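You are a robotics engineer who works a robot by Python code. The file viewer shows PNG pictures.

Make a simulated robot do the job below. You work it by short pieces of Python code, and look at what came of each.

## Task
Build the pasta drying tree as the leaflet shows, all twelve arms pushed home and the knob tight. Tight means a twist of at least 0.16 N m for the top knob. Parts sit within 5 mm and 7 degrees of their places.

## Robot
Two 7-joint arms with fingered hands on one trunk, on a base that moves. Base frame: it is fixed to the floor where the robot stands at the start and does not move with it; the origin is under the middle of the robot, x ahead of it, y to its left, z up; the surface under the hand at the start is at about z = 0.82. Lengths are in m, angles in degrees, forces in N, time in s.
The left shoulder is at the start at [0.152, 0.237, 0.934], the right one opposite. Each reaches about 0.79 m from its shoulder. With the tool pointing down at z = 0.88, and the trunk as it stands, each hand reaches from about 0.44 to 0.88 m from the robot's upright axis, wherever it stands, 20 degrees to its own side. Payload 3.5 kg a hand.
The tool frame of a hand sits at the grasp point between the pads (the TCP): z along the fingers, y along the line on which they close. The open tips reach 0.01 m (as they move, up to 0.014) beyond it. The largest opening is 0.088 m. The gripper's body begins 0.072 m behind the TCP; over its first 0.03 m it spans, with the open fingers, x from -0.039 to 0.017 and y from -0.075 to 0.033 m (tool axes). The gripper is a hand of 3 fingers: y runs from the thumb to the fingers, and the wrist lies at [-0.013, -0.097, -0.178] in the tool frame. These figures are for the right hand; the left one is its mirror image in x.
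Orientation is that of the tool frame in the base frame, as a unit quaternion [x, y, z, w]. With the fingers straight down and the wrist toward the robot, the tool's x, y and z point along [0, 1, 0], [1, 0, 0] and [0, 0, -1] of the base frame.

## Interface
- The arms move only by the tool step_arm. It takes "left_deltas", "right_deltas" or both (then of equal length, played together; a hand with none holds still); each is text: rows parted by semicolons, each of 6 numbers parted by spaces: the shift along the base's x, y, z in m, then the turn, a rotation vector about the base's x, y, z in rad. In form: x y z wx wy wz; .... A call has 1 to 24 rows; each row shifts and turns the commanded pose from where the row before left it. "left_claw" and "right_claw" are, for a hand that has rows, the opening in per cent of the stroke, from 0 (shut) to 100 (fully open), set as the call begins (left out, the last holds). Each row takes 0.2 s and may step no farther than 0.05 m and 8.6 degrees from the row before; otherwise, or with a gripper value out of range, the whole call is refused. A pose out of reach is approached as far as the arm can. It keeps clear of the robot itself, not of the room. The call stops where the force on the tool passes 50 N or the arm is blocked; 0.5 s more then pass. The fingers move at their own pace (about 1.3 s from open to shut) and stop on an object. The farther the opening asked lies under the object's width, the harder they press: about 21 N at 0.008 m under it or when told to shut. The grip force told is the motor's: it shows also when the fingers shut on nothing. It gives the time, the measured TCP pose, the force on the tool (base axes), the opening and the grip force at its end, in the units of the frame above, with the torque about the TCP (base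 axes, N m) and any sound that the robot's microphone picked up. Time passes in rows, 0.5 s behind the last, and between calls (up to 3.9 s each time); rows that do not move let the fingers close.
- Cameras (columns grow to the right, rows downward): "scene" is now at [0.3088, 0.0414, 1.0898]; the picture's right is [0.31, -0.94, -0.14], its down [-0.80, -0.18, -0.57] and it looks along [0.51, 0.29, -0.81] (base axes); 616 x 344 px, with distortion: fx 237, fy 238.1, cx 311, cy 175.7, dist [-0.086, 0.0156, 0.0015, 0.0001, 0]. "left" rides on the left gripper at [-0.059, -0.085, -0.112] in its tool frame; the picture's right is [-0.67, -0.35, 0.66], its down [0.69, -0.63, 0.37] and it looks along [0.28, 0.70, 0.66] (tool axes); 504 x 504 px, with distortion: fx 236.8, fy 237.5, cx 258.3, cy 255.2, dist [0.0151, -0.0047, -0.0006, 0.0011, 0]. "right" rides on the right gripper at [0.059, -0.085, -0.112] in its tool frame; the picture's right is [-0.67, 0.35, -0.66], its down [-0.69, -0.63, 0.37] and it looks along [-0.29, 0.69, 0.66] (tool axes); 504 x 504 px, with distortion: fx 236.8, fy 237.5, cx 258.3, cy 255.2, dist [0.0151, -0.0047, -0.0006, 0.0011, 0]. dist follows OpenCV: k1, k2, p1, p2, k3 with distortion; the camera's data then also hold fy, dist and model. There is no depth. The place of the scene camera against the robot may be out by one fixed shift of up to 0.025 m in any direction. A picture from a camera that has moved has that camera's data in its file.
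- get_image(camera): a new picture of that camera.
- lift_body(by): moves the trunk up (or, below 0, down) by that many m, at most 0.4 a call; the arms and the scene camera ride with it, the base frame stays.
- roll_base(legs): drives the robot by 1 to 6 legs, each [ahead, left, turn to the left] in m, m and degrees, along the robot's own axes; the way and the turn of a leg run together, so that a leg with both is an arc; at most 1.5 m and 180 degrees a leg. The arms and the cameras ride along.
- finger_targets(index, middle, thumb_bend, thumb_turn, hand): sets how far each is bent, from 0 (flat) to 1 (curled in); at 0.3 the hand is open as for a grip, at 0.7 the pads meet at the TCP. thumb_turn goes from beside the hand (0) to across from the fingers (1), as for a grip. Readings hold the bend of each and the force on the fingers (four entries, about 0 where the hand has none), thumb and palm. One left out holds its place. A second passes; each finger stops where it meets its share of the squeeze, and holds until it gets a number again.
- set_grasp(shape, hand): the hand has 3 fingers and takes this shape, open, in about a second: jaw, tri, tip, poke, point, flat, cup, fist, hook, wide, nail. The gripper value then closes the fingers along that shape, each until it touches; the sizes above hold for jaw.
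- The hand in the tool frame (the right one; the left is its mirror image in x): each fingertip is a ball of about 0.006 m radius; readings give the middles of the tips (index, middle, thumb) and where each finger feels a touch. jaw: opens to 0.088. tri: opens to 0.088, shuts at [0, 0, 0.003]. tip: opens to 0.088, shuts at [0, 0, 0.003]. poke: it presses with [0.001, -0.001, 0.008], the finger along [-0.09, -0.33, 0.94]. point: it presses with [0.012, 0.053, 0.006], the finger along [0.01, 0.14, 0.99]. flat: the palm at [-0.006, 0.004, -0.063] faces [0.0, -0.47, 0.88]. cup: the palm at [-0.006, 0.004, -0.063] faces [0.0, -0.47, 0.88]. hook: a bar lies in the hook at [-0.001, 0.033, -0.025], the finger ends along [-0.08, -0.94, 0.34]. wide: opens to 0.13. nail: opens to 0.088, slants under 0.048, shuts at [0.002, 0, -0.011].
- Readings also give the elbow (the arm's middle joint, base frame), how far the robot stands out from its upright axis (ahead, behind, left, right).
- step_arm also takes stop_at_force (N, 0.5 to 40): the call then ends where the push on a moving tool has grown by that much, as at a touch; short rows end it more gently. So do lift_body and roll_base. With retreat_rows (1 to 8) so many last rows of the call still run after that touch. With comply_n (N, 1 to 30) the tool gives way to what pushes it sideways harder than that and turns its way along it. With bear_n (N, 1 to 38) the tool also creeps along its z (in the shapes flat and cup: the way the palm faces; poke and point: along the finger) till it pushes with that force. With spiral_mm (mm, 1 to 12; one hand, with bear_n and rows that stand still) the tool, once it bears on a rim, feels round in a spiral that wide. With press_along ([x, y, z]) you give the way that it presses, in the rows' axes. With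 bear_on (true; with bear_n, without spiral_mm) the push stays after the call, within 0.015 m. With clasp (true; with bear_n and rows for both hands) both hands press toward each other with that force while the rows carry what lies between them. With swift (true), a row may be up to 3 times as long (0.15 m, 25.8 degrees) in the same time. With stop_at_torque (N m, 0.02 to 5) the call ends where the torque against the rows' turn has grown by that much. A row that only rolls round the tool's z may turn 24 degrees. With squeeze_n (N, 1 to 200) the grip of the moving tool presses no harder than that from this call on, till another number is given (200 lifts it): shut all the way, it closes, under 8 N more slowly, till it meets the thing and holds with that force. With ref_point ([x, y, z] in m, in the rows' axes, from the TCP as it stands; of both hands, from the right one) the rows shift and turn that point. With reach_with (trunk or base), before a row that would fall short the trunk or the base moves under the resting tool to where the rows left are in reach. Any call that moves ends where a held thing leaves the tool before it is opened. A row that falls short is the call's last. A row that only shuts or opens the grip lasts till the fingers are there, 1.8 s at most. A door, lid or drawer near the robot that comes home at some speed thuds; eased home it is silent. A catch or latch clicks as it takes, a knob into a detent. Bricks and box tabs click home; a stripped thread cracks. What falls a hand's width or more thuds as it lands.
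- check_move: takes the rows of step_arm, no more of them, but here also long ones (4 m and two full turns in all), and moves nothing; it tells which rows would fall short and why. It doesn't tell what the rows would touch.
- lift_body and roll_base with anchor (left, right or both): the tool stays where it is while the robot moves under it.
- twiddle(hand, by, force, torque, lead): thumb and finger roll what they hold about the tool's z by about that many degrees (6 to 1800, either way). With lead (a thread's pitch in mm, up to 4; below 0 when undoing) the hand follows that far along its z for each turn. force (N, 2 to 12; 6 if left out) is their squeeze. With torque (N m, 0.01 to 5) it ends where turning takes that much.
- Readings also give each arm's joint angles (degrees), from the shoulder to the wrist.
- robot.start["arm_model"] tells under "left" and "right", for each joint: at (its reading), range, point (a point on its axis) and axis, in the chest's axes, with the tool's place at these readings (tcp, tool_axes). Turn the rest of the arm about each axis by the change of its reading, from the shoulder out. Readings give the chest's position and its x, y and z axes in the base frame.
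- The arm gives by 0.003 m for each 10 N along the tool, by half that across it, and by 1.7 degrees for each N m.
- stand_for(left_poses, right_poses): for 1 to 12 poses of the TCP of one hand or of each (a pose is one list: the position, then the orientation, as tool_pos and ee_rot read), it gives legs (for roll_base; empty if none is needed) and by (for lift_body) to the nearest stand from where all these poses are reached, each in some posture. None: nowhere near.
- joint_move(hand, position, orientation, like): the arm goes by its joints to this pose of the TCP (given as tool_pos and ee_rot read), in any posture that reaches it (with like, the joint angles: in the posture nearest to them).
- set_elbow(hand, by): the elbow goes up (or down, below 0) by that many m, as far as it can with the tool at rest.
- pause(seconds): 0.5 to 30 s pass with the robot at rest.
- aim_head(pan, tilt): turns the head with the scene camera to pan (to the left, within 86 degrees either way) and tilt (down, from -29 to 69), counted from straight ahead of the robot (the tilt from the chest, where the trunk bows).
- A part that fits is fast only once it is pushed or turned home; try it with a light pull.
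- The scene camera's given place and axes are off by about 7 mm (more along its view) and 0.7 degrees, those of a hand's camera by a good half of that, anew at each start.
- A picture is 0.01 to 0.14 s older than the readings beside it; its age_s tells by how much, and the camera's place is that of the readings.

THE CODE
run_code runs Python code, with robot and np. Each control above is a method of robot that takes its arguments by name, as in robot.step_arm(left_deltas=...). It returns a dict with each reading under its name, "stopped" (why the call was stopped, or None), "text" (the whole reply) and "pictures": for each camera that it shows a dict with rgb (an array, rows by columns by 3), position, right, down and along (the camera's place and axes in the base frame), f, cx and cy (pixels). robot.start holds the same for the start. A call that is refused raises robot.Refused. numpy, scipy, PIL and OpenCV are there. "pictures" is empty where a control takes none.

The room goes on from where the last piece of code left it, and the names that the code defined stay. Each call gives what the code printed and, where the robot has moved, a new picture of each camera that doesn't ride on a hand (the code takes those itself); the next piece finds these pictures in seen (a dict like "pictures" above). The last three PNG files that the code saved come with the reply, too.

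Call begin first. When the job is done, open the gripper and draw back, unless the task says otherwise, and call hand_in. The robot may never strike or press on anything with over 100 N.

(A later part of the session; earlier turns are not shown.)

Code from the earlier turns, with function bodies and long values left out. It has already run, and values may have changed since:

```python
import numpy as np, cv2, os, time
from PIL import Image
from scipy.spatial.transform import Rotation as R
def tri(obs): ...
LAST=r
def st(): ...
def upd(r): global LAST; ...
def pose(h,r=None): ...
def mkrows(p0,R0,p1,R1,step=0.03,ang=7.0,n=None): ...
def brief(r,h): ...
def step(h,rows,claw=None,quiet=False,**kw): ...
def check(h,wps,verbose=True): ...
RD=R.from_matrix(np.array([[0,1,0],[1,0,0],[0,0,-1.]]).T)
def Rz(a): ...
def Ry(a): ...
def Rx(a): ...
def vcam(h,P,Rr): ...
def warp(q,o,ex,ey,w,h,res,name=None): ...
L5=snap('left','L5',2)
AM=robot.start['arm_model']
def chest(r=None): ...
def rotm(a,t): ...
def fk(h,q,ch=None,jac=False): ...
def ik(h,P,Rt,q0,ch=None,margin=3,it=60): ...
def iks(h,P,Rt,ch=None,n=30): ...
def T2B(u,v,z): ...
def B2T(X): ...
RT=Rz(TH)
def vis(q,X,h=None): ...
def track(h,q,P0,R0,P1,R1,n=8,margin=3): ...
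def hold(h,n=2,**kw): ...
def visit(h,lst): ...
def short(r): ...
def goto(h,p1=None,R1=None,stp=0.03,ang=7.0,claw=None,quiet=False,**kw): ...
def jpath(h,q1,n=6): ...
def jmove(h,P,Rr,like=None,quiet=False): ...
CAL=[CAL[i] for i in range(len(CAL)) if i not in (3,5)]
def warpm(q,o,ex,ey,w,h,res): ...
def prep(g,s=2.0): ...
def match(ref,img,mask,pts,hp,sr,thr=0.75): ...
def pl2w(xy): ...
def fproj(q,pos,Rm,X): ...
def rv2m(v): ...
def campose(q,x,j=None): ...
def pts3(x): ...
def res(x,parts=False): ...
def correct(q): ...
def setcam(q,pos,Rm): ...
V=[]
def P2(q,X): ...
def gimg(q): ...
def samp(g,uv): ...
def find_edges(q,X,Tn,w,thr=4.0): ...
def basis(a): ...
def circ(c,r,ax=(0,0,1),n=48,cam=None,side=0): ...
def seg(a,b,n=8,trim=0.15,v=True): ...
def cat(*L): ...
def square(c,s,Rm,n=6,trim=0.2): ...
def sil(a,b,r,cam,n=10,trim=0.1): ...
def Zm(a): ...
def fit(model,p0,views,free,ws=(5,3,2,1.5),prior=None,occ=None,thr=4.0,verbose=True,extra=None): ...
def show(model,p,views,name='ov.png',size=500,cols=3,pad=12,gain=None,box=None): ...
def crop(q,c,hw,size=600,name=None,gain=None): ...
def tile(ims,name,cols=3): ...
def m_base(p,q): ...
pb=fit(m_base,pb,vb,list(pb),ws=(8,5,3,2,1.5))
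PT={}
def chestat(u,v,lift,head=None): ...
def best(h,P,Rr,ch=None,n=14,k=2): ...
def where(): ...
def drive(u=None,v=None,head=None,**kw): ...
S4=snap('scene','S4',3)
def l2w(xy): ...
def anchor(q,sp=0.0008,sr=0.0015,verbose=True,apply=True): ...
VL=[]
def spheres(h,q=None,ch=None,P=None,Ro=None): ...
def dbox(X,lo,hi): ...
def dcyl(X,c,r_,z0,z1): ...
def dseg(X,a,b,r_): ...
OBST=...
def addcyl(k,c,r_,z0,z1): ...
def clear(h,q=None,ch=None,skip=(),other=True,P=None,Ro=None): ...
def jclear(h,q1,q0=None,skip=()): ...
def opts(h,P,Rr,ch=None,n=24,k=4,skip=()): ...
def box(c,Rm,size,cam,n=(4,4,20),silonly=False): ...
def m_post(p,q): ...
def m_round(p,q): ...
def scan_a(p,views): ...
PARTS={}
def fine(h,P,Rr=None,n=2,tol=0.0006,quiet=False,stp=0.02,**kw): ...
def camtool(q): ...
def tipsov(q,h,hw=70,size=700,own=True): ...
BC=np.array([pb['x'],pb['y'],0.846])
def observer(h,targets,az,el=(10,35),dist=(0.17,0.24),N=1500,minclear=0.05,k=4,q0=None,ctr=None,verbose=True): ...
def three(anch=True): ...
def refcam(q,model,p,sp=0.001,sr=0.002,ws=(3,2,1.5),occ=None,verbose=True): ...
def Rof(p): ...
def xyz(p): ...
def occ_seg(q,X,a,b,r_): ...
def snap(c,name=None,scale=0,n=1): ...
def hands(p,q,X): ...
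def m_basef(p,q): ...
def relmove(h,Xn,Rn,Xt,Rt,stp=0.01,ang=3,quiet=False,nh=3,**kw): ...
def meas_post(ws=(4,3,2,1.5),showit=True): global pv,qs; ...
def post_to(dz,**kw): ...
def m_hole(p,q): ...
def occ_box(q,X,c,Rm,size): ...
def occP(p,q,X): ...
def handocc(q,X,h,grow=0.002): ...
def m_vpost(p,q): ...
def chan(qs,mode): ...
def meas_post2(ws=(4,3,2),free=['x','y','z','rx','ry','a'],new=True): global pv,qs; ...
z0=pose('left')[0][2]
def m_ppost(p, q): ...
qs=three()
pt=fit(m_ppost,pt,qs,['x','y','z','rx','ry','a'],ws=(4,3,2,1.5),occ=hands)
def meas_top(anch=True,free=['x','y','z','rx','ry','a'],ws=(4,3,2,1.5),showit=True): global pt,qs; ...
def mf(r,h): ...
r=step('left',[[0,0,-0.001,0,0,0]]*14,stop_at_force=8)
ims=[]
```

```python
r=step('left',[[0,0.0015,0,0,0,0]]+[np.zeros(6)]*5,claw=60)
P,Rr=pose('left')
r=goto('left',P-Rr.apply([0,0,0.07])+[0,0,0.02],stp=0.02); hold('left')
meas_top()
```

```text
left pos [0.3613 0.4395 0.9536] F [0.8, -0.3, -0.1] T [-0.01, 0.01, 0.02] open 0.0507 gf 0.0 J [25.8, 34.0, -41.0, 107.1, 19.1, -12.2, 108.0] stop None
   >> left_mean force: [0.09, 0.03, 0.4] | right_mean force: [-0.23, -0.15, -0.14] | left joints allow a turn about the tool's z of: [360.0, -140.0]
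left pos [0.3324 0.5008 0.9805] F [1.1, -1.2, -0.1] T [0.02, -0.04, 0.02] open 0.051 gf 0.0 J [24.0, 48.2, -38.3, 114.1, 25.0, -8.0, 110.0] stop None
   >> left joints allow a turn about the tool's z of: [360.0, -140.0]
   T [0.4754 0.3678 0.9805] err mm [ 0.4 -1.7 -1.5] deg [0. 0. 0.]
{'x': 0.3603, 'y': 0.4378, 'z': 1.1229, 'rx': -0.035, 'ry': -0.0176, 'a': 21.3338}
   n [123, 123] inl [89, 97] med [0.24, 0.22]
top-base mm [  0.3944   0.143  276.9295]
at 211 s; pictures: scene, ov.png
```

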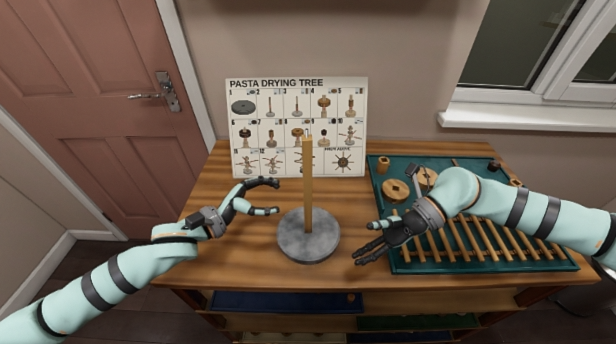

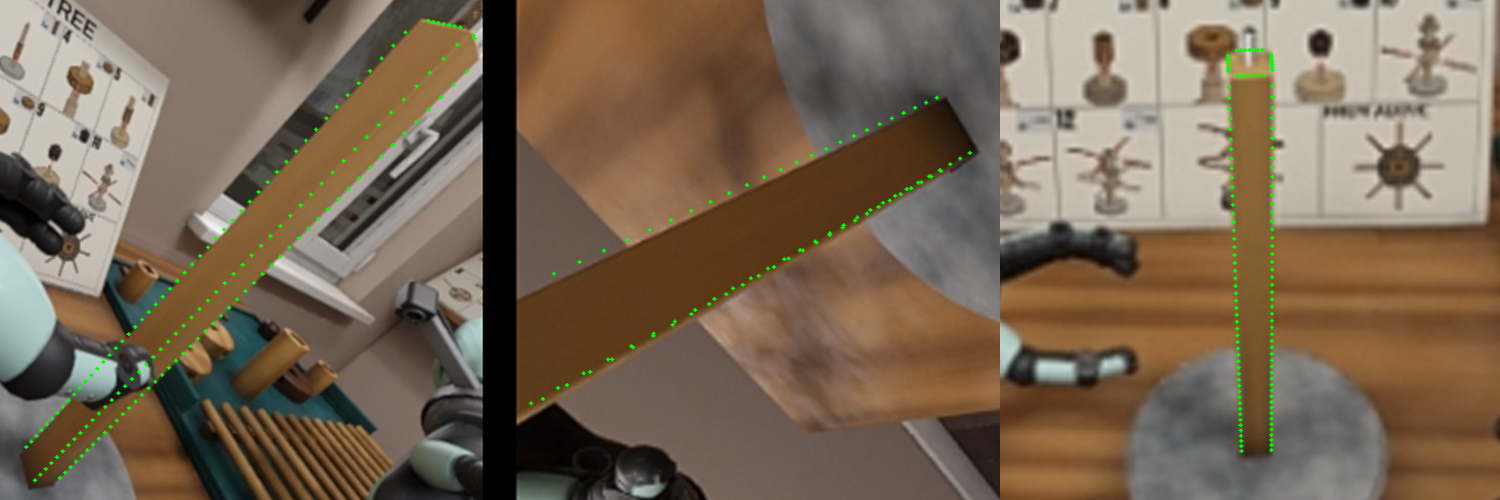

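```python
PTOP=np.array([0.3601,0.4377,1.1228]); PA=22.0
OBST['post']=lambda X:dcyl(X,BC,0.015,0.84,1.14)
def Rg(psi,tau): return RT*Rz(psi)*RD*Ry(tau)
for k in PARTS:
    PT[k]=xyz(PARTS[k]); addcyl(k,PT[k],PARTS[k]['r']+0.001,0.82,PT[k][2]+0.001)
for psi in (-10,-35):
    print('pick',psi); opts('right',np.r_[PT['long'][:2],0.87],Rg(psi,50),skip=('long',),k=3)
    print('top'); opts('right',PTOP+[0,0,0.07],Rg(psi-9.6,50),skip=('post',),k=3)
    print('bot'); opts('right',BC+[0,0,0.043],Rg(psi-9.6,50),skip=('post',),k=3)
ob=observer('left',[PTOP+[0,0,0.07],PTOP-[0,0,0.05],PTOP+[0,0,0.02]],az=(80,125),el=(-20,0),dist=(0.17,0.22),q0=[40,70,-50,110,40,-40,90],N=1500,minclear=0.05,k=5,ctr=PTOP+[0,0,0.01])
```

```text
pick -10
   0 46 [34, 23, 33, 64, 84, -88, 21] elb [ 0.22 -0.06  0.95] (0.004, 'hubB') path (0.004, 'hubB')
   1 41 [55, 70, -80, 65, -3, 30, 131] elb [ 0.22 -0.19  1.13] (0.004, 'hubB') path (-0.018, 'rack')
   2 37 [71, 70, -110, 65, 30, 35, 108] elb [ 0.25 -0.17  1.16] (0.004, 'hubB') path (-0.023, 'rack')
top
   0 20 [144, 56, -120, 124, -141, 44, -25] elb [ 0.24 -0.04  1.43] (0.189, 'other') path (0.071, 'base')
   1 19 [120, 61, -91, 125, -144, 65, -49] elb [ 0.28 -0.08  1.35] (0.189, 'other') path (0.08, 'base')
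   2 13 [100, 58, -67, 125, -151, 81, -66] elb [ 0.31 -0.09  1.28] (0.189, 'other') path (0.081, 'table')
bot
   0 31 [35, 32, -52, 113, 19, -69, 133] elb [ 0.22 -0.06  0.96] (0.03, 'base') path (0.026, 'other')
   1 22 [13, -1, -22, 112, 20, -69, 83] elb [0.1  0.08 0.88] (0.03, 'base') path (0.012, 'other')
   2 15 [105, 28, -132, 113, 17, -71, -135] elb [0.36 0.05 1.24] (0.03, 'base') path (0.01, 'base')
pick -35
   0 30 [70, 76, -106, 87, -40, -21, -142] elb [ 0.23 -0.19  1.18] (0.012, 'rack') path (-0.017, 'rack')
   1 25 [33, 2, 49, 87, 52, -81, 32] elb [0.2  0.04 0.92] (0.012, 'rack') path (0.004, 'post')
   2 24 [42, 74, -63, 87, 8, -13, 148] elb [ 0.18 -0.21  1.12] (0.012, 'rack') path (-0.002, 'rack')
top
   0 18 [152, 41, -120, 122, -132, 68, -15] elb [0.23 0.04 1.46] (0.181, 'other') path (0.079, 'other')
   1 14 [156, 38, -125, 122, 84, -63, -157] elb [0.21 0.06 1.47] (0.181, 'other') path (0.051, 'other')
   2 13 [105, 45, -68, 122, 92, -123, -159] elb [ 0.34 -0.02  1.29] (0.181, 'other') path (0.071, 'other')
bot
   0 33 [33, 17, -53, 111, 128, 100, -84] elb [0.2  0.01 0.93] (0.03, 'base') path (0.03, 'base')
   1 15 [70, 31, -91, 111, 149, 110, -45] elb [ 0.33 -0.01  1.08] (0.03, 'base') path (0.03, 'base')
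   2 15 [11, -8, -31, 109, -13, -78, 116] elb [0.09 0.12 0.89] (0.03, 'base') path (-0.011, 'other')
330
   53 [0.598 0.4   1.149] cam [0.494 0.508 1.131] [85, 67, -79, 89, 8, 31, 44] (0.112, 'post') path (0.036, 'post')
   53 [0.532 0.385 1.114] cam [0.424 0.485 1.083] [46, 54, -41, 98, 5, 31, 67] (0.077, 'post') path (0.054, 'post')
   52 [0.507 0.387 1.051] cam [0.421 0.495 1.111] [80, 70, -94, 103, 46, 31, 80] (0.077, 'post') path (0.005, 'post')
   52 [0.52  0.392 1.03 ] cam [0.419 0.496 1.071] [72, 67, -84, 99, 33, 30, 67] (0.078, 'post') path (0.025, 'post')
   52 [0.54  0.409 1.056] cam [0.437 0.506 1.108] [99, 69, -110, 97, 34, 32, 62] (0.092, 'post') path (-0.002, 'post')
at 211 s; pictures: none, as the robot has not moved
```

```python
def pathq(h,q0,wps,ch=None,ds=0.03,da=10):
    ch=ch or chest(); q=np.array(q0,float); Q=[q]
    for (P0,R0_),(P1,R1) in zip(wps[:-1],wps[1:]):
        rv=(R1*R0_.inv()).as_rotvec(); n=int(max(1,np.ceil(np.linalg.norm(P1-P0)/ds),np.ceil(np.degrees(np.linalg.norm(rv))/da)))
        for s in np.linspace(0,1,n+1)[1:]:
            q,e=ik(h,P0+(P1-P0)*s,R.from_rotvec(rv*s)*R0_,q,ch,margin=1,it=20)
            if e>2e-3: return None
            Q.append(q)
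    return np.array(Q)
def qscore(h,Q):
    m=AM[h]; Q=np.atleast_2d(Q); mg=np.minimum(Q-m['rg'][:,0],m['rg'][:,1]-Q); mg[:,3]=np.minimum(Q[:,3]-20,(144-Q[:,3])*1.5)
    jump=np.abs(np.diff(Q,axis=0)).max() if len(Q)>1 else 0
    return min(mg.min(),np.abs(Q[:,5]).min()*1.2+3,60-jump*1.5)
def plan(h,wps,ch=None,n=16,k=3,skip=(),minclear=0.01,verbose=True,other=False):
    wps=[(np.array(a,float),b) for a,b in wps]; out=[]; seen_=[]
    for a,q in iks(h,wps[0][0],wps[0][1],ch,n):
        if any(np.abs(q-b).max()<12 for b in seen_): continue
        seen_.append(q); Q=pathq(h,q,wps,ch)
        if Q is None: continue
        cl=min(clear(h,qq,ch,skip,other=other) for qq in Q[np.unique(np.r_[np.arange(0,len(Q),3),len(Q)-1])])
        out.append((qscore(h,Q)-(100 if cl[0]<minclear else 0),Q,cl))
    out.sort(key=lambda a:-a[0])
    if verbose:
        for s,Q,cl in out[:k]: print('   ',round(s),Q[0].round().astype(int).tolist(),'->',Q[-1].round().astype(int).tolist(),cl,('jpath',jclear(h,Q[0],skip=skip)) if ch is None else '')
        if not out: print('    none')
    return out[:k]
t0=time.time()
for u,v in [(0,0.15),(0,0.3),(-0.08,0.3),(0,0.45),(-0.08,0.45)]:
  for lift in (0.2,0.3):
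    row=[]
    for psi in (-50,-20,10):
        o=plan('right',[(PTOP+[0,0,0.07],Rg(psi,50)),(BC+[0,0,0.043],Rg(psi,50))],chestat(u,v,lift),n=12,k=1,skip=('post',),verbose=False)
        row.append((round(o[0][0]),int(o[0][1][0][5])) if o else None)
    print(u,v,lift,row)
print(time.time()-t0)
```

```text
0 0.15 0.2 [(4, -160), (3, -24), (43, -49)]
0 0.15 0.3 [(3, 125), (13, -43), (25, -76)]
0 0.3 0.2 [(1, 107), (5, -154), (41, -63)]
0 0.3 0.3 [(24, 137), (26, -84), (6, -42)]
-0.08 0.3 0.2 [(12, -139), (1, -46), (44, -63)]
-0.08 0.3 0.3 [(3, 112), (1, -39), (20, -25)]
0 0.45 0.2 [None, (1, -34), (19, 53)]
0 0.45 0.3 [(10, -67), (31, -113), (22, -117)]
-0.08 0.45 0.2 [(11, -141), (1, 57), (48, -80)]
-0.08 0.45 0.3 [(36, -111), (42, -89), (20, -75)]
6.21804666519165
at 211 s; pictures: none, as the robot has not moved
```

```python
Pk=np.r_[PT['long'][:2],0.872]
for psi in (0,10,20):
    print('psi',psi,'slide'); plan('right',[(PTOP+[0,0,0.07],Rg(psi,50)),(BC+[0,0,0.043],Rg(psi,50))],skip=('post',),n=20,k=2)
    print(' pick'); plan('right',[(Pk+[0,0,0.12],Rg(psi+9.6,50)),(Pk,Rg(psi+9.6,50)),(Pk+[0,0,0.15],Rg(psi+9.6,50)),(PTOP+[0,0,0.09],Rg(psi,50)),(BC+[0,0,0.043],Rg(psi,50))],skip=('long','post','hubB','rack'),n=20,k=3)
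```

```text
psi 0 slide
    35 [76, 51, -40, 118, 85, -77, 121] -> [40, 39, -52, 108, 38, -45, 103] (0.03, 'base') ('jpath', (0.081, 'table'))
    16 [60, -2, 3, 117, 83, -141, 114] -> [16, -5, -9, 106, 49, -77, 53] (0.03, 'base') ('jpath', (0.068, 'other'))
 pick
    12 [48, 36, 29, 54, 105, -115, 30] -> [21, 11, -21, 107, 49, -67, 67] (0.03, 'base') ('jpath', (0.081, 'table'))
    11 [46, 57, -15, 54, 136, -85, 17] -> [41, 40, -54, 108, 37, -44, 106] (0.03, 'base') ('jpath', (0.081, 'table'))
    1 [65, 72, -73, 55, -36, 66, 137] -> [78, 48, -101, 108, 2, -36, 171] (0.03, 'base') ('jpath', (0.06, 'hubA'))
psi 10 slide
    43 [68, 41, -26, 112, 93, -86, 104] -> [31, 28, -34, 102, 63, -53, 66] (0.03, 'base') ('jpath', (0.081, 'table'))
    29 [114, 67, -92, 114, 96, -28, 98] -> [64, 49, -81, 103, 28, -21, 120] (0.03, 'base') ('jpath', (0.081, 'table'))
 pick
    none
psi 20 slide
    48 [78, 54, -43, 106, 107, -63, 83] -> [45, 40, -52, 96, 82, -37, 52] (0.03, 'base') ('jpath', (0.081, 'table'))
    37 [65, 30, -15, 105, 102, -98, 91] -> [28, 14, -18, 95, 78, -73, 44] (0.03, 'base') ('jpath', (0.081, 'table'))
 pick
    none
at 211 s; pictures: none, as the robot has not moved
```

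```python
P,Rr=pose('left')
r=goto('left',T2B(0.47,0.62,1.08),Rr)
r=goto('right',T2B(0.42,0.15,1.08))
r=drive(0.0,0.13,18.7)
print(clear('left',LAST['left_joint angles']),clear('right',LAST['right_joint angles']))
for psi in (0,10,20):
    print('psi',psi); plan('right',[(Pk+[0,0,0.12],Rg(psi+9.6,50)),(Pk,Rg(psi+9.6,50)),(Pk+[0,0,0.15],Rg(psi+9.6,50)),(PTOP+[0,0,0.09],Rg(psi,50)),(BC+[0,0,0.043],Rg(psi,50))],skip=('long','post','hubB','rack'),n=20,k=3)
ob=observer('left',[PTOP+[0,0,0.07],PTOP-[0,0,0.05],PTOP+[0,0,0.02]],az=(80,125),el=(-20,0),dist=(0.17,0.22),q0=[40,70,-50,110,40,40,90],N=1200,minclear=0.06,k=5,ctr=PTOP+[0,0,0.01])
```

```text
left pos [0.2465 0.7375 1.0825] F [0.2, 0.6, 0.2] T [0.01, 0.01, -0.01] open 0.051 gf 0.0 J [20.7, 96.2, -37.7, 104.2, 22.1, 41.8, 122.1] stop None
   >> left joints allow a turn about the tool's z of: [120.0, -30.0]
   T [0.4699 0.6195 1.0825] err mm [ 0.1 -0.5  2.5] deg [-0.1 -0.1 -0. ]
right pos [0.3496 0.2779 1.0799] F [0.5, -0.2, -0.1] T [0.02, 0.01, 0.02] open 0.088 gf 0.0 J [61.9, 71.8, -54.9, 97.8, -61.2, 90.3, -109.1] stop None
   >> right joints allow a turn about the tool's z of: [80.0, -90.0]
   T [0.4202 0.1511 1.0799] err mm [-0.1  1.2 -0.1] deg [-0.1 -0.  -0.2]
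robot T [-0.0003  0.1288] head 18.8 trunk [-0.26, 0.195] out [0.549, 0.264, 0.599, 0.549]
  stop None []
(0.127, 'post') (0.158, 'long')
psi 0
    1 [94, 67, -113, 82, 8, 29, 134] -> [85, 18, -100, 87, 18, -44, 171] (0.03, 'base') ('jpath', (0.137, 'table'))
    1 [65, 67, -67, 82, 143, -36, 15] -> [121, -7, -146, 85, 160, 46, 46] (0.03, 'base') ('jpath', (0.132, 'hubD'))
    1 [85, 68, -98, 82, -15, 29, 151] -> [85, 18, -100, 87, 18, -44, 171] (0.03, 'base') ('jpath', (0.136, 'table'))
psi 10
    22 [59, 58, -49, 71, 142, -59, 15] -> [72, 20, -82, 83, 29, -33, 129] (0.03, 'base') ('jpath', (0.117, 'hubD'))
    1 [54, 8, 38, 70, 89, -129, 41] -> [32, -14, -22, 81, 38, -63, 56] (0.03, 'base') ('jpath', (0.013, 'shelf'))
    1 [106, 54, -141, 70, -122, -54, -43] -> [62, 17, -70, 83, -163, 38, -89] (0.03, 'base') ('jpath', (0.077, 'table'))
psi 20
    7 [66, 54, -56, 58, 156, -73, 5] -> [79, 20, -90, 77, 41, -15, 112] (0.03, 'base') ('jpath', (0.098, 'hubD'))
    2 [100, 51, -134, 58, -131, -68, -32] -> [83, 20, -97, 77, -162, 12, -52] (0.03, 'base') ('jpath', (0.082, 'hubD'))
    1 [91, 56, -112, 58, -9, 64, 123] -> [87, 19, -102, 77, 7, -11, 155] (0.03, 'base') ('jpath', (0.12, 'table'))
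172
   57 [0.533 0.421 1.07 ] cam [0.402 0.494 1.089] [42, 86, -50, 94, 11, 41, 70] (0.108, 'post') path (0.108, 'post')
   57 [0.54  0.411 1.1  ] cam [0.407 0.483 1.089] [37, 83, -40, 95, 14, 41, 55] (0.098, 'post') path (0.098, 'post')
   57 [0.558 0.418 1.067] cam [0.43  0.497 1.069] [44, 78, -49, 85, 4, 49, 64] (0.116, 'post') path (0.116, 'post')
   57 [0.538 0.421 1.093] cam [0.413 0.496 1.13 ] [57, 90, -60, 93, -6, 41, 85] (0.104, 'post') path (0.104, 'post')
   56 [0.533 0.426 1.106] cam [0.404 0.502 1.111] [45, 90, -48, 96, 2, 42, 62] (0.096, 'post') path (0.096, 'post')
at 218 s; pictures: scene
```

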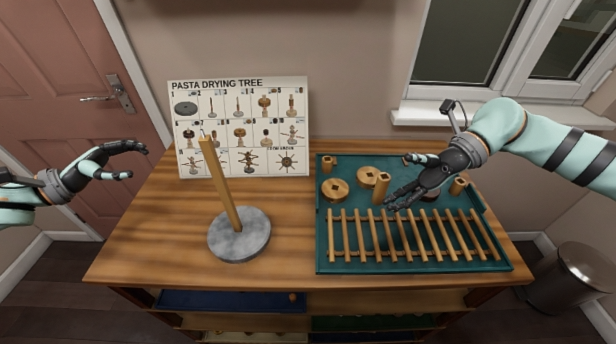

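```python
OBL=ob[0]; r=jmove('left',OBL[1],OBL[2],OBL[3])
Rk=Rg(19.6,50); zk=Rk.apply([0,0,1])
o=plan('right',[(Pk-zk*0.05+[0,0,0.07],Rk),(Pk-zk*0.05,Rk),(Pk,Rk),(Pk+[0,0,0.15],Rk)],skip=('long','hubB','rack'),n=24,k=4)
```

```text
left pos [0.3707 0.5697 1.0688] F [0.2, 0.5, -0.3] T [-0.01, -0.01, -0.02] open 0.0513 gf 0.1 J [39.9, 86.3, -48.1, 95.5, 11.6, 39.8, 69.4] stop None
   err mm [ 1.3  0.1 -1.4] deg [-0.2  0.   0. ]
    27 [78, 62, -92, 60, -23, 55, 135] -> [86, 66, -95, 73, -23, 47, 145] (0.064, 'table') ('jpath', (0.112, 'hubD'))
    18 [71, 61, -77, 60, -38, 57, 142] -> [77, 66, -80, 73, -38, 49, 154] (0.064, 'table') ('jpath', (0.111, 'hubD'))
    14 [83, 3, 101, 60, 109, 137, 83] -> [87, -5, 98, 73, 100, 150, 78] (0.064, 'table') ('jpath', (0.085, 'sB'))
    12 [66, 5, 66, 60, 69, -138, 27] -> [70, -2, 68, 73, 76, -152, 43] (0.064, 'table') ('jpath', (0.029, 'shelf'))
at 219 s; pictures: scene
```

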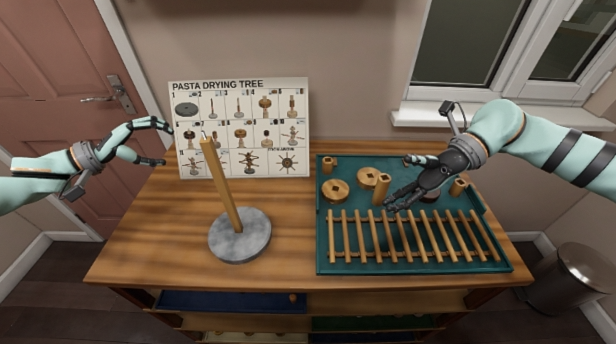

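```python
r=jmove('right',Pk-zk*0.05+[0,0,0.07],Rk,o[0][1][0])
r=goto('right',Pk-zk*0.05,Rk,claw=62,quiet=True); r=hold('right',3)
q=snap('right'); q['usemask']=False; anchor(q)
p=fit(m_round,PARTS['long'],[q],['x','y','a'],ws=(4,3,2,1.5),occ=hands); print(xyz(p)-xyz(PARTS['long']))
show(m_round,p,[q],size=700,pad=40)
print((camtool(q)[0]-pose('right')[0])*1000)
```

```text
right pos [0.6026 0.0883 0.9728] F [0.5, 0.2, 0.1] T [-0.02, -0.02, -0.02] open 0.088 gf 0.2 J [78.6, 62.5, -91.8, 61.8, -23.1, 54.8, 135.6] stop None
   err mm [ 0.7 -0.3 -1.3] deg [-0.1  0.   0.1]
anchor right 88 [0.8 0.4 0.1] [ 0.06 -0.   -0.  ] med 0.03
{'x': 0.5781, 'y': 0.1179, 'a': 39.2125}
   n [68] inl [51] med [0.22]
[-0.     -0.0008  0.    ]
[ 0.2861 -1.0776  1.8402]
at 225 s; pictures: scene, ov.png
```

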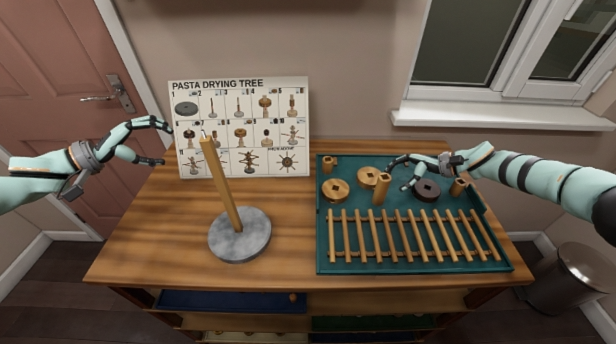

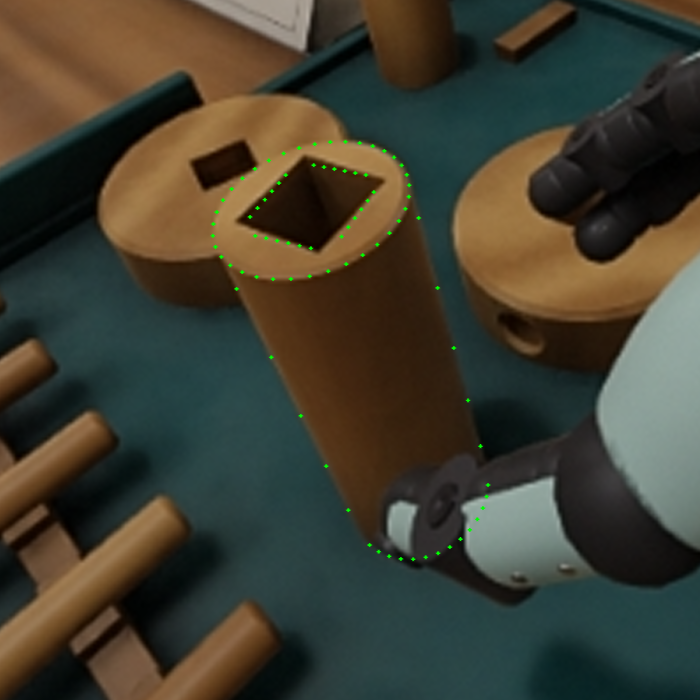

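```python
def m_round(p,q):
    Rm=rv2m(np.radians([p.get('rx',0),p.get('ry',0),0]))@Zm(p['a']); ax=Rm[:,2]
    c=xyz(p); cam=q['position']; b=c-ax*p['h']; ch=p.get('ch',0.001)
    up=(cam-c)@ax>0.01; dn=(cam-b)@ax<-0.01
    s1=square(c,p['s'],Rm,8,0.15); s2=square(b,p['s'],Rm,8,0.15)
    c1=circ(c-ax*ch*0.5,p['r']-ch*0.3,ax,36,cam,-1 if up else 1); c2=circ(b+ax*ch*0.5,p['r']-ch*0.3,ax,36,cam,-1 if dn else 1)
    return cat((s1[0],s1[1],s1[2]&up),(s2[0],s2[1],s2[2]&dn),c1,c2,sil(c,b,p['r'],cam,14,0.06))
p=dict(PARTS['long']); p.update(s=0.019,z=0.927,h=0.1,r=0.017)
p=fit(m_round,p,[q,VL[4],S4],['x','y','z','a','s','r','h'],ws=(2.5,2,1.5),occ=lambda p,qq,X: hands(p,qq,X) if 'tips' in qq else np.zeros(len(X),bool))
show(m_round,p,[q],size=600,pad=20,box=[xyz(p)+[0.017,0.017,0],xyz(p)-[0.017,0.017,0]])
a=np.array(Image.open('ov.png'))
tile([a,crop(q,PT['hubB']+RT.apply([-0.04,-0.006,-0.013]),30,600,gain=0.6)],'ov.png')
```

```text
{'x': 0.5781, 'y': 0.1188, 'z': 0.9267, 'a': 31.7828, 's': 0.0185, 'r': 0.0171, 'h': 0.0991}
   n [73, 88, 92] inl [73, 84, 88] med [0.1, 0.09, 0.18]
at 225 s; pictures: ov.png
```

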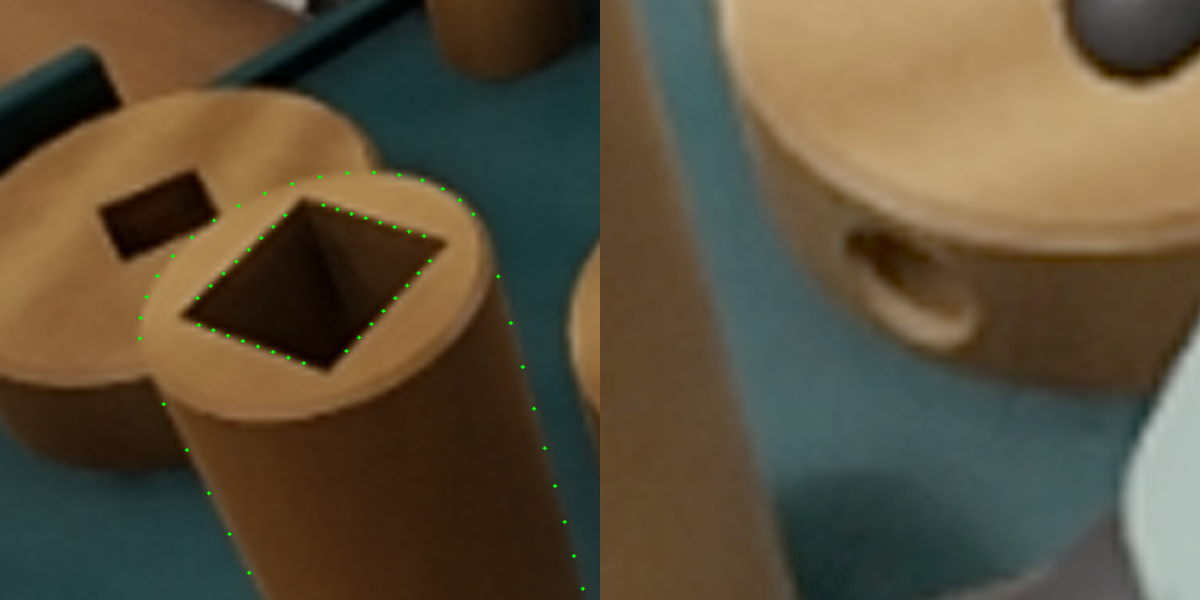

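```python
PARTS['long']=p
Pk=np.r_[xyz(p)[:2],0.872]
r=fine('right',Pk-zk*0.02,Rk,n=1,quiet=True)
r=fine('right',Pk+zk*0.002,Rk,n=1,stop_at_force=3,stp=0.006)
r=step('right',[np.zeros(6)]*5,claw=0,squeeze_n=12); print(r['right_fingertips'],r['right_finger forces'])
r=step('right',[[0,0,0.006,0,0,0]]*4+[[0,0,0.02,0,0,0]]*5+[np.zeros(6)]*2)
def held_series(h,p,n=5,model=None):
    model=model or m_round; out=[]
    for i in range(n):
        upd(robot.pause(seconds=0.7)); q=snap(h); q['usemask']=False
        p=fit(model,p,[q],['x','y','z','rx','ry','a'],ws=(6,4,2,1.5) if i==0 else (3,2,1.5),occ=hands,verbose=False)
        P,Rr=camtool(q); ax=Rof(p)[:,2]; b=xyz(p)-ax*p['h']
        print((Rr.inv().apply(b-P)*1000).round(1),np.degrees(Rr.inv().apply(ax)).round(2),round(p['a'],1),LAST[h+'_finger forces'],LAST[h+'_opening'])
    return p,q
ph=dict(p); ph.update(rx=0.,ry=0.,z=p['z']+0.124)
ph,q=held_series('right',ph); show(m_round,ph,[q],size=600,pad=30)
```

```text
right pos [0.5766 0.1197 0.8729] F [-0.9, -0.9, 0.3] T [-0.04, 0.0, -0.02] open 0.0564 gf 0.1 J [68.1, 53.3, -88.5, 58.0, -19.6, 47.4, 128.7] stop None
   >> left_mean force: [-0.08, -0.02, -0.06] | right_mean force: [0.02, 0.14, -0.48] | right joints allow a turn about the tool's z of: [40.0, -30.0]
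   err mm [-0.6 -0.3  2.2] deg [-0.2 -0.1 -0. ]
right pos [0.5767 0.1196 0.873 ] F [0.1, 0.0, 0.7] T [-0.01, -0.04, 0.0] open 0.0252 gf 8.6 J [68.1, 53.4, -88.5, 58.0, -19.6, 47.4, 128.7] stop None
   >> left_mean force: [-0.01, 0.07, -0.02] | right_mean force: [0.09, -0.12, 0.14] | right_touch: [[0.0041, 0.0129, 0.0023], [-0.0095, 0.0148, 0.0032], [-0.0001, -0.0172, 0.002]] | right joints allow a turn about the tool's z of: [40.0, -30.0]
[[0.0058, 0.0155, 0.0042], [-0.0087, 0.0188, 0.0032], [0.0015, -0.0214, 0.0025]] [4.0, 3.6, 0.1, 0.0, 7.5, 0.0]
right pos [0.5775 0.1182 0.9966] F [0.0, 0.8, -0.5] T [0.02, -0.01, 0.0] open 0.0254 gf 8.2 J [82.8, 65.4, -93.6, 72.8, -22.3, 45.9, 143.3] stop None
   >> left_mean force: [-0.04, -0.27, 0.11] | right_mean force: [0.02, 0.23, -0.33] | right_touch: [[0.0038, 0.011, 0.0018], [-0.0103, 0.0135, 0.003], [-0.0013, -0.0181, 0.0024]] | right joints allow a turn about the tool's z of: [20.0, -50.0]
[-30.1   5.7  43.6] [ 39.94  -1.31 -41.06] 28.3 [3.9, 3.5, 0.0, 0.0, 7.3, 0.1] 0.0254
[-30.9   4.8  42. ] [ 40.14  -1.69 -40.85] 23.5 [3.1, 4.6, 0.1, 0.1, 7.6, 0.0] 0.0246
[-31.7   4.2  39.5] [ 40.76  -2.03 -40.22] 13.2 [3.1, 4.5, 0.0, 0.1, 7.5, 0.1] 0.0246
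[-34.7  -3.6  32.7] [ 42.96   1.04 -37.9 ] 12.8 [3.1, 4.5, 0.0, 0.1, 7.4, 0.0] 0.0246
[-35.7  -6.6  31.2] [ 43.58   2.54 -37.11] 11.1 [3.2, 4.5, 0.0, 0.0, 7.5, 0.0] 0.0246
at 235 s; pictures: scene, ov.png
```

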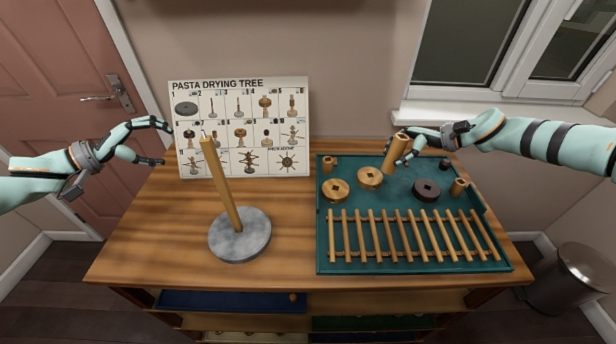

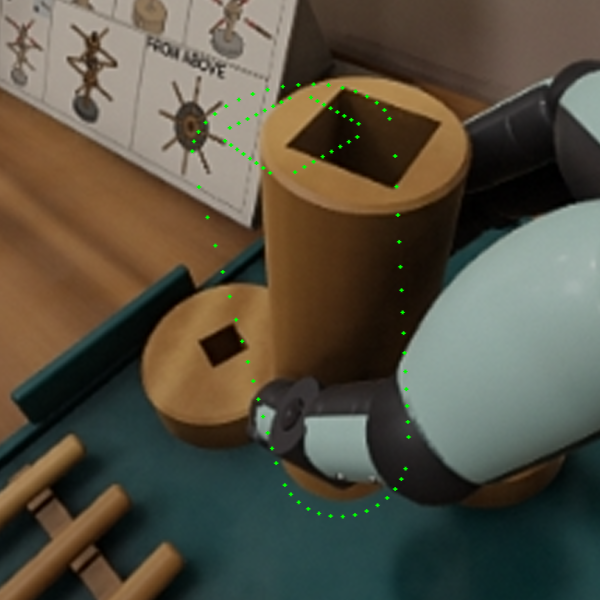

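```python
def score(model,p,qs,occ=None):
    t=0
    for q in qs:
        X,T,v=model(p,q); v=v&vis(q,X)
        if occ: v&=~occ(p,q,X)
        if v.sum(): t+=np.minimum(find_edges(q,X[v],T[v],0.6,0)[3],30).sum()
    return t
def align_ax(ax):
    ax=np.array(ax)/np.linalg.norm(ax); rv=np.cross([0,0,1],ax); s=np.linalg.norm(rv); rv=rv/max(s,1e-9)*np.degrees(np.arctan2(s,ax[2])); return dict(rx=rv[0],ry=rv[1])
q=snap('right'); s_=snap('scene'); anchor(q); anchor(s_)
for a in (q,s_): a['usemask']=False
tile([crop(q,[252,252],140,700),crop(s_,pose('right')[0],50,700)],'c.png'); print(P2(s_,pose('right')[0]))
```

```text
anchor right 89 [-0.6 -0.  -1.2] [-0.02  0.   -0.08] med 0.04
anchor scene 84 [-0.3 -0.2 -0. ] [-0.01 -0.    0.03] med 0.05
[[390.7436 155.8404]]
at 235 s; pictures: c.png
```

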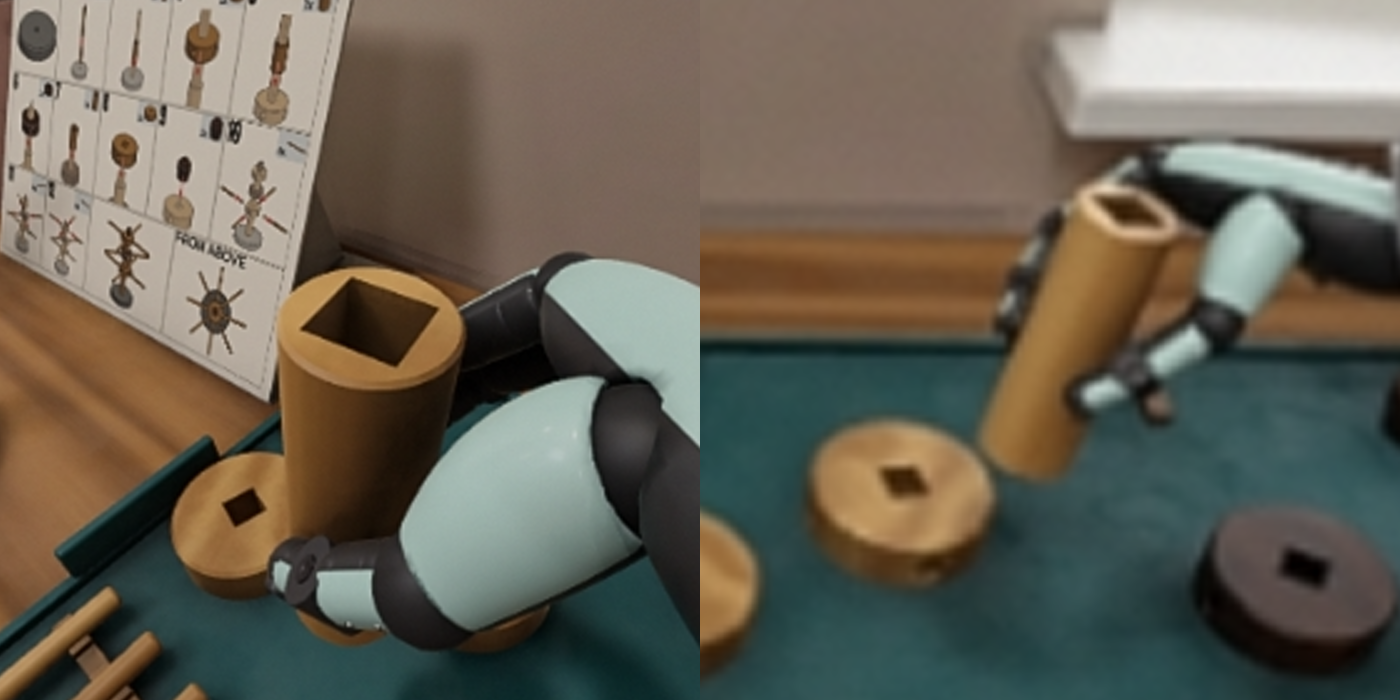

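```python
def uc(c,hw,size,xy): return np.array(c)+(np.array(xy)-size/2)*2*hw/size
cs=P2(s_,pose('right')[0])[0]
top,e=tri([(q,uc([252,252],140,700,[371,320])),(s_,uc(cs,50,700,[1126-700,210]))]); print(top,e)
P,Rr=camtool(q)
bot=P+(P-top)/np.linalg.norm(P-top)*0.045
ph=dict(PARTS['long']); ph.update(x=top[0],y=top[1],z=top[2],h=0.1,**align_ax(top-bot))
def scan_yaw(p,qs,model=None):
    As=np.arange(0,90,3.); return As[np.argmax([score(model or m_round,dict(p,a=a),qs) for a in As])]
ph=fit(m_round,dict(ph,s=0.001),[q,s_],['x','y','z','rx','ry'],ws=(8,5,3),occ=hands); ph['s']=0.0185
ph['a']=scan_yaw(ph,[q])
ph=fit(m_round,ph,[q,s_],['x','y','z','rx','ry','a'],ws=(3,2,1.5),occ=hands); show(m_round,ph,[q,s_],size=600,pad=20)
def intool(p,q):
    P,Rr=camtool(q); ax=Rof(p)[:,2]; a=Rr.inv().apply(ax)
    print('top',(Rr.inv().apply(xyz(p)-P)*1000).round(1),'bot',(Rr.inv().apply(xyz(p)-ax*p['h']-P)*1000).round(1),'axis',a.round(3),'tau',np.degrees(np.arctan2(a[0],-a[2])).round(1))
intool(ph,q)
```

```text
[0.5862 0.1067 1.0502] [array([ 0.2, -0.9]), array([0. , 0.2])]
{'x': 0.5892, 'y': 0.1123, 'z': 1.0476, 'rx': 2.5952, 'ry': 8.2354}
   n [46, 86] inl [27, 32] med [0.51, 0.91]
{'x': 0.586, 'y': 0.1062, 'z': 1.0506, 'rx': 6.1668, 'ry': 5.6666, 'a': 30.9074}
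   n [62, 87] inl [57, 78] med [0.1, 0.18]
top [ 32.5  -2.2 -44.6] bot [-33.8  -3.1  30.3] axis [ 0.662  0.008 -0.749] tau 41.5
at 235 s; pictures: ov.png
```

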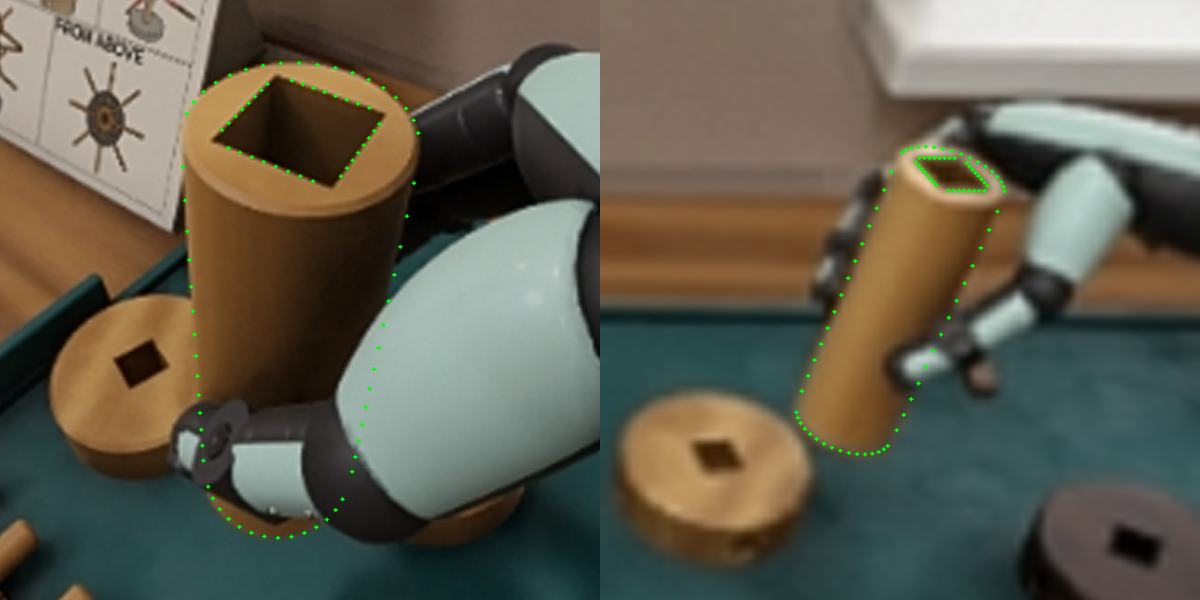

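```python
def held_series(h,p,n=4,model=None,dt=1.0):
    model=model or m_round
    for i in range(n):
        upd(robot.pause(seconds=dt)); q=snap(h); q['usemask']=False
        p=fit(model,p,[q],['x','y','z','rx','ry','a'],ws=(3,2,1.5),occ=hands,verbose=False); intool(p,q); print('    ',round(p['a'],1),LAST[h+'_finger forces'],LAST[h+'_opening'])
    return p,q
ph,q=held_series('right',ph)
def grasp_of(p,q):   # pose of the part's top in the tool frame
    P,Rr=camtool(q) if q.get('cam')in('left','right') else None
    return Rr.inv().apply(xyz(p)-P),Rr.inv().as_matrix()@Rof(p)
def tool_for(g,X,Rm):
    Ro=Rm@g[1].T; return np.array(X)-Ro@g[0],R.from_matrix(Ro)
def part_at(g,p,P,Rr):
    Rm=Rr.as_matrix()@g[1]; X=P+Rr.apply(g[0]); d=dict(p); d.update(x=X[0],y=X[1],z=X[2],**align_ax(Rm[:,2]))
    Z=rv2m(np.radians([d['rx'],d['ry'],0])).T@Rm; d['a']=np.degrees(np.arctan2(Z[1,0],Z[0,0])); return d
G_=grasp_of(ph,q)
wps=[tool_for(G_,PTOP+[0,0,0.13],Zm(PA)),tool_for(G_,BC+[0,0,0.1],Zm(PA))]
o=plan('right',wps,skip=('post','long'),n=30,k=4,other=True)
Q=pathq('right',LAST['right_joint angles'],[pose('right'),(pose('right')[0]+[0,0,0.15],pose('right')[1])]+wps); print(None if Q is None else (qscore('right',Q),Q[::4].round()))
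```

```text
top [ 32.3  -1.9 -44.2] bot [-33.3  -2.1  31.2] axis [ 0.656  0.002 -0.755] tau 41.0
     30.8 [3.1, 4.5, 0.0, 0.1, 7.4, 0.0] 0.0246
top [ 32.3  -1.7 -44.2] bot [-33.4  -2.5  31.2] axis [ 0.656  0.007 -0.754] tau 41.0
     31.2 [3.2, 4.4, 0.0, 0.1, 7.5, 0.0] 0.0246
top [ 33.3  -0.4 -44.1] bot [-33.3  -4.7  30.3] axis [ 0.667  0.043 -0.744] tau 41.9
     27.3 [2.9, 4.3, 0.1, 0.1, 7.0, 0.0] 0.0253
top [ 32.9  -1.4 -44.5] bot [-36.4  -5.7  27.4] axis [ 0.694  0.043 -0.719] tau 44.0
     26.2 [2.4, 5.2, 0.1, 0.0, 7.5, 0.1] 0.026
    39 [98, 27, -58, 89, 86, -64, 104] -> [66, 16, -71, 80, 43, -38, 100] (0.035, 'base') ('jpath', (0.102, 'other'))
    7 [74, -15, -5, 88, 61, -114, 88] -> [37, -10, -26, 79, 42, -64, 54] (0.035, 'base') ('jpath', (0.102, 'other'))
    7 [92, 23, -49, 89, -137, 73, -117] -> [60, 14, -63, 80, -157, 43, -112] (0.035, 'base') ('jpath', (0.1, 'other'))
    4 [148, 24, -129, 89, 39, 7, 168] -> [93, 17, -107, 80, 12, -24, 162] (0.035, 'base') ('jpath', (0.102, 'other'))
(np.float64(1.0), array([[  83.,   65.,  -94.,   73.,  -22.,   46.,  143.],
       [  95.,   70.,  -97.,   75.,  -27.,   51.,  153.],
       [ 106.,   70., -101.,   84.,  -30.,   44.,  168.],
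       [ 127.,   59., -121.,   95.,   -6.,   23.,  171.],
       [ 138.,   43., -126.,   96.,   16.,   10.,  171.],
       [ 148.,   24., -128.,   89.,   36.,    7.,  171.],
       [ 128.,   25., -116.,   93.,   31.,  -13.,  168.],
       [ 108.,   21., -111.,   89.,   21.,  -23.,  167.]]))
at 239 s; pictures: scene
```

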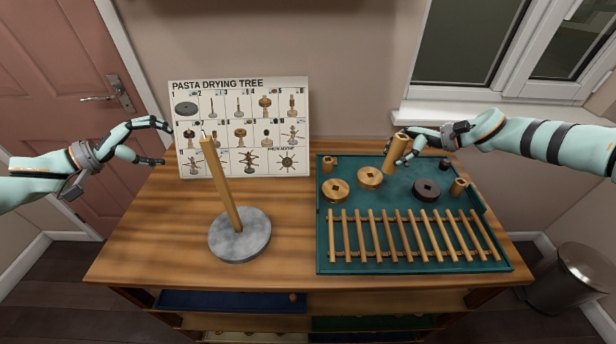

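```python
home=xyz(PARTS['long'])
r=relmove('right',xyz(ph),Rof(ph),home+[0,0,0.012],Zm(PARTS['long']['a']),stp=0.015)
ph.update(x=home[0],y=home[1],z=home[2]+0.012,rx=0.,ry=0.,a=PARTS['long']['a'])
def series(h,p,n=8,model=None,dt=1.0,rows=False):
    model=model or m_round
    for i in range(n):
        if rows: hold(h,3)
        else: upd(robot.pause(seconds=dt))
        q=snap(h); q['usemask']=False
        p=fit(model,p,[q],['x','y','z','rx','ry','a'],ws=(6,4,3,2,1.5) if i==0 else (4,3,2,1.5),occ=hands,verbose=False)
        P,Rr=camtool(q); ax=Rof(p)[:,2]
        print((Rr.inv().apply(xyz(p)-ax*p['h']-P)*1000).round(1),np.round([p['rx'],p['ry'],p['a']],1),LAST[h+'_finger forces'],LAST[h+'_opening'],LAST[h+'_bend'],LAST[h+'_grasp_force'])
    return p,q
ph,q=series('right',ph,8)
print('harder')
r=step('right',[np.zeros(6)]*3,claw=0,squeeze_n=200,quiet=True)
ph,q=series('right',ph,8); show(m_round,ph,[q],size=600,pad=20)
```

```text
right pos [0.5753 0.1265 0.8808] F [0.3, 0.1, -0.3] T [-0.01, -0.02, -0.04] open 0.0263 gf 8.0 J [71.1, 53.6, -89.9, 59.6, -23.3, 47.6, 126.1] stop None
   >> left_mean force: [-0.17, 0.15, 0.05] | right_mean force: [0.27, -0.04, -0.52] | right_touch: [[0.0027, 0.0116, 0.0024], [-0.0092, 0.0132, 0.0019], [-0.001, -0.0184, 0.0013]] | right joints allow a turn about the tool's z of: [40.0, -30.0]
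[-36.3 -37.3   7.7] [-22.9  10.9  41.8] [2.4, 5.1, 0.0, 0.0, 7.5, 0.0] 0.0263 [0.61, 0.6, 0.55, 1.0] 8.6
[-36.3 -37.6   7.5] [-23.2  11.1  27.3] [2.4, 5.1, 0.0, 0.0, 7.6, 0.0] 0.0263 [0.61, 0.6, 0.55, 1.0] 8.7
[-36.3 -37.8   7.1] [-23.4  11.   31.2] [2.4, 5.0, 0.0, 0.0, 7.6, 0.1] 0.0263 [0.61, 0.6, 0.55, 1.0] 8.2
[-36.7 -35.3   9.6] [-21.4  10.4  48.8] [2.5, 5.0, 0.1, 0.1, 7.5, 0.0] 0.0263 [0.61, 0.6, 0.55, 1.0] 8.2
[-36.3 -34.9  10.7] [-21.6  11.2  38.6] [2.4, 5.1, 0.0, 0.0, 7.4, 0.0] 0.0263 [0.61, 0.6, 0.55, 1.0] 7.9
[-36.1 -34.9  10.8] [-21.5  11.3  26.3] [2.4, 5.1, 0.0, 0.1, 7.5, 0.0] 0.0263 [0.61, 0.6, 0.55, 1.0] 8.5
[-36.2 -37.2   8. ] [-22.8  11.   35.6] [2.4, 5.1, 0.0, 0.0, 7.5, 0.1] 0.0263 [0.61, 0.6, 0.55, 1.0] 8.4
[-36.8 -36.1   8.5] [-22.3  10.4  35.9] [2.3, 5.1, 0.0, 0.0, 7.5, 0.0] 0.0263 [0.61, 0.6, 0.55, 1.0] 8.2
harder
[-37.5 -38.    6.9] [-23.6  10.4  13.9] [5.2, 7.6, 0.0, 0.0, 12.6, 0.0] 0.0245 [0.62, 0.6, 0.56, 1.0] 14.6
[-35.8 -37.3   8.4] [-21.6  11.3  10.8] [6.4, 7.5, 0.1, 0.0, 13.4, 0.0] 0.0245 [0.62, 0.6, 0.56, 1.0] 14.6
[-34.4 -36.5  10.2] [-22.1  13.3  21.9] [6.3, 7.1, 0.0, 0.1, 13.0, 0.1] 0.0242 [0.62, 0.6, 0.56, 1.0] 14.8
[-36.5 -35.   10.3] [ -20.6   11.  -322.1] [6.0, 7.6, 0.0, 0.0, 13.2, 0.0] 0.0241 [0.62, 0.6, 0.56, 1.0] 14.7
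[-35.4 -37.1   9.6] [ -22.4   12.9 -340.7] [5.9, 7.6, 0.0, 0.0, 13.2, 0.0] 0.0241 [0.62, 0.6, 0.56, 1.0] 14.9
[-35.4 -37.2   9.5] [ -22.3   12.9 -335.7] [5.9, 7.7, 0.1, 0.1, 13.1, 0.0] 0.0241 [0.62, 0.6, 0.56, 1.0] 14.8
[-35.6 -37.3   9. ] [ -22.5   12.6 -335.4] [6.0, 7.5, 0.0, 0.1, 13.2, 0.0] 0.0241 [0.62, 0.6, 0.56, 1.0] 13.9
[-35.6 -37.4   9. ] [ -22.5   12.6 -351.2] [6.1, 7.5, 0.0, 0.0, 13.3, 0.0] 0.0241 [0.62, 0.6, 0.56, 1.0] 14.6
at 259 s; pictures: scene, ov.png
```

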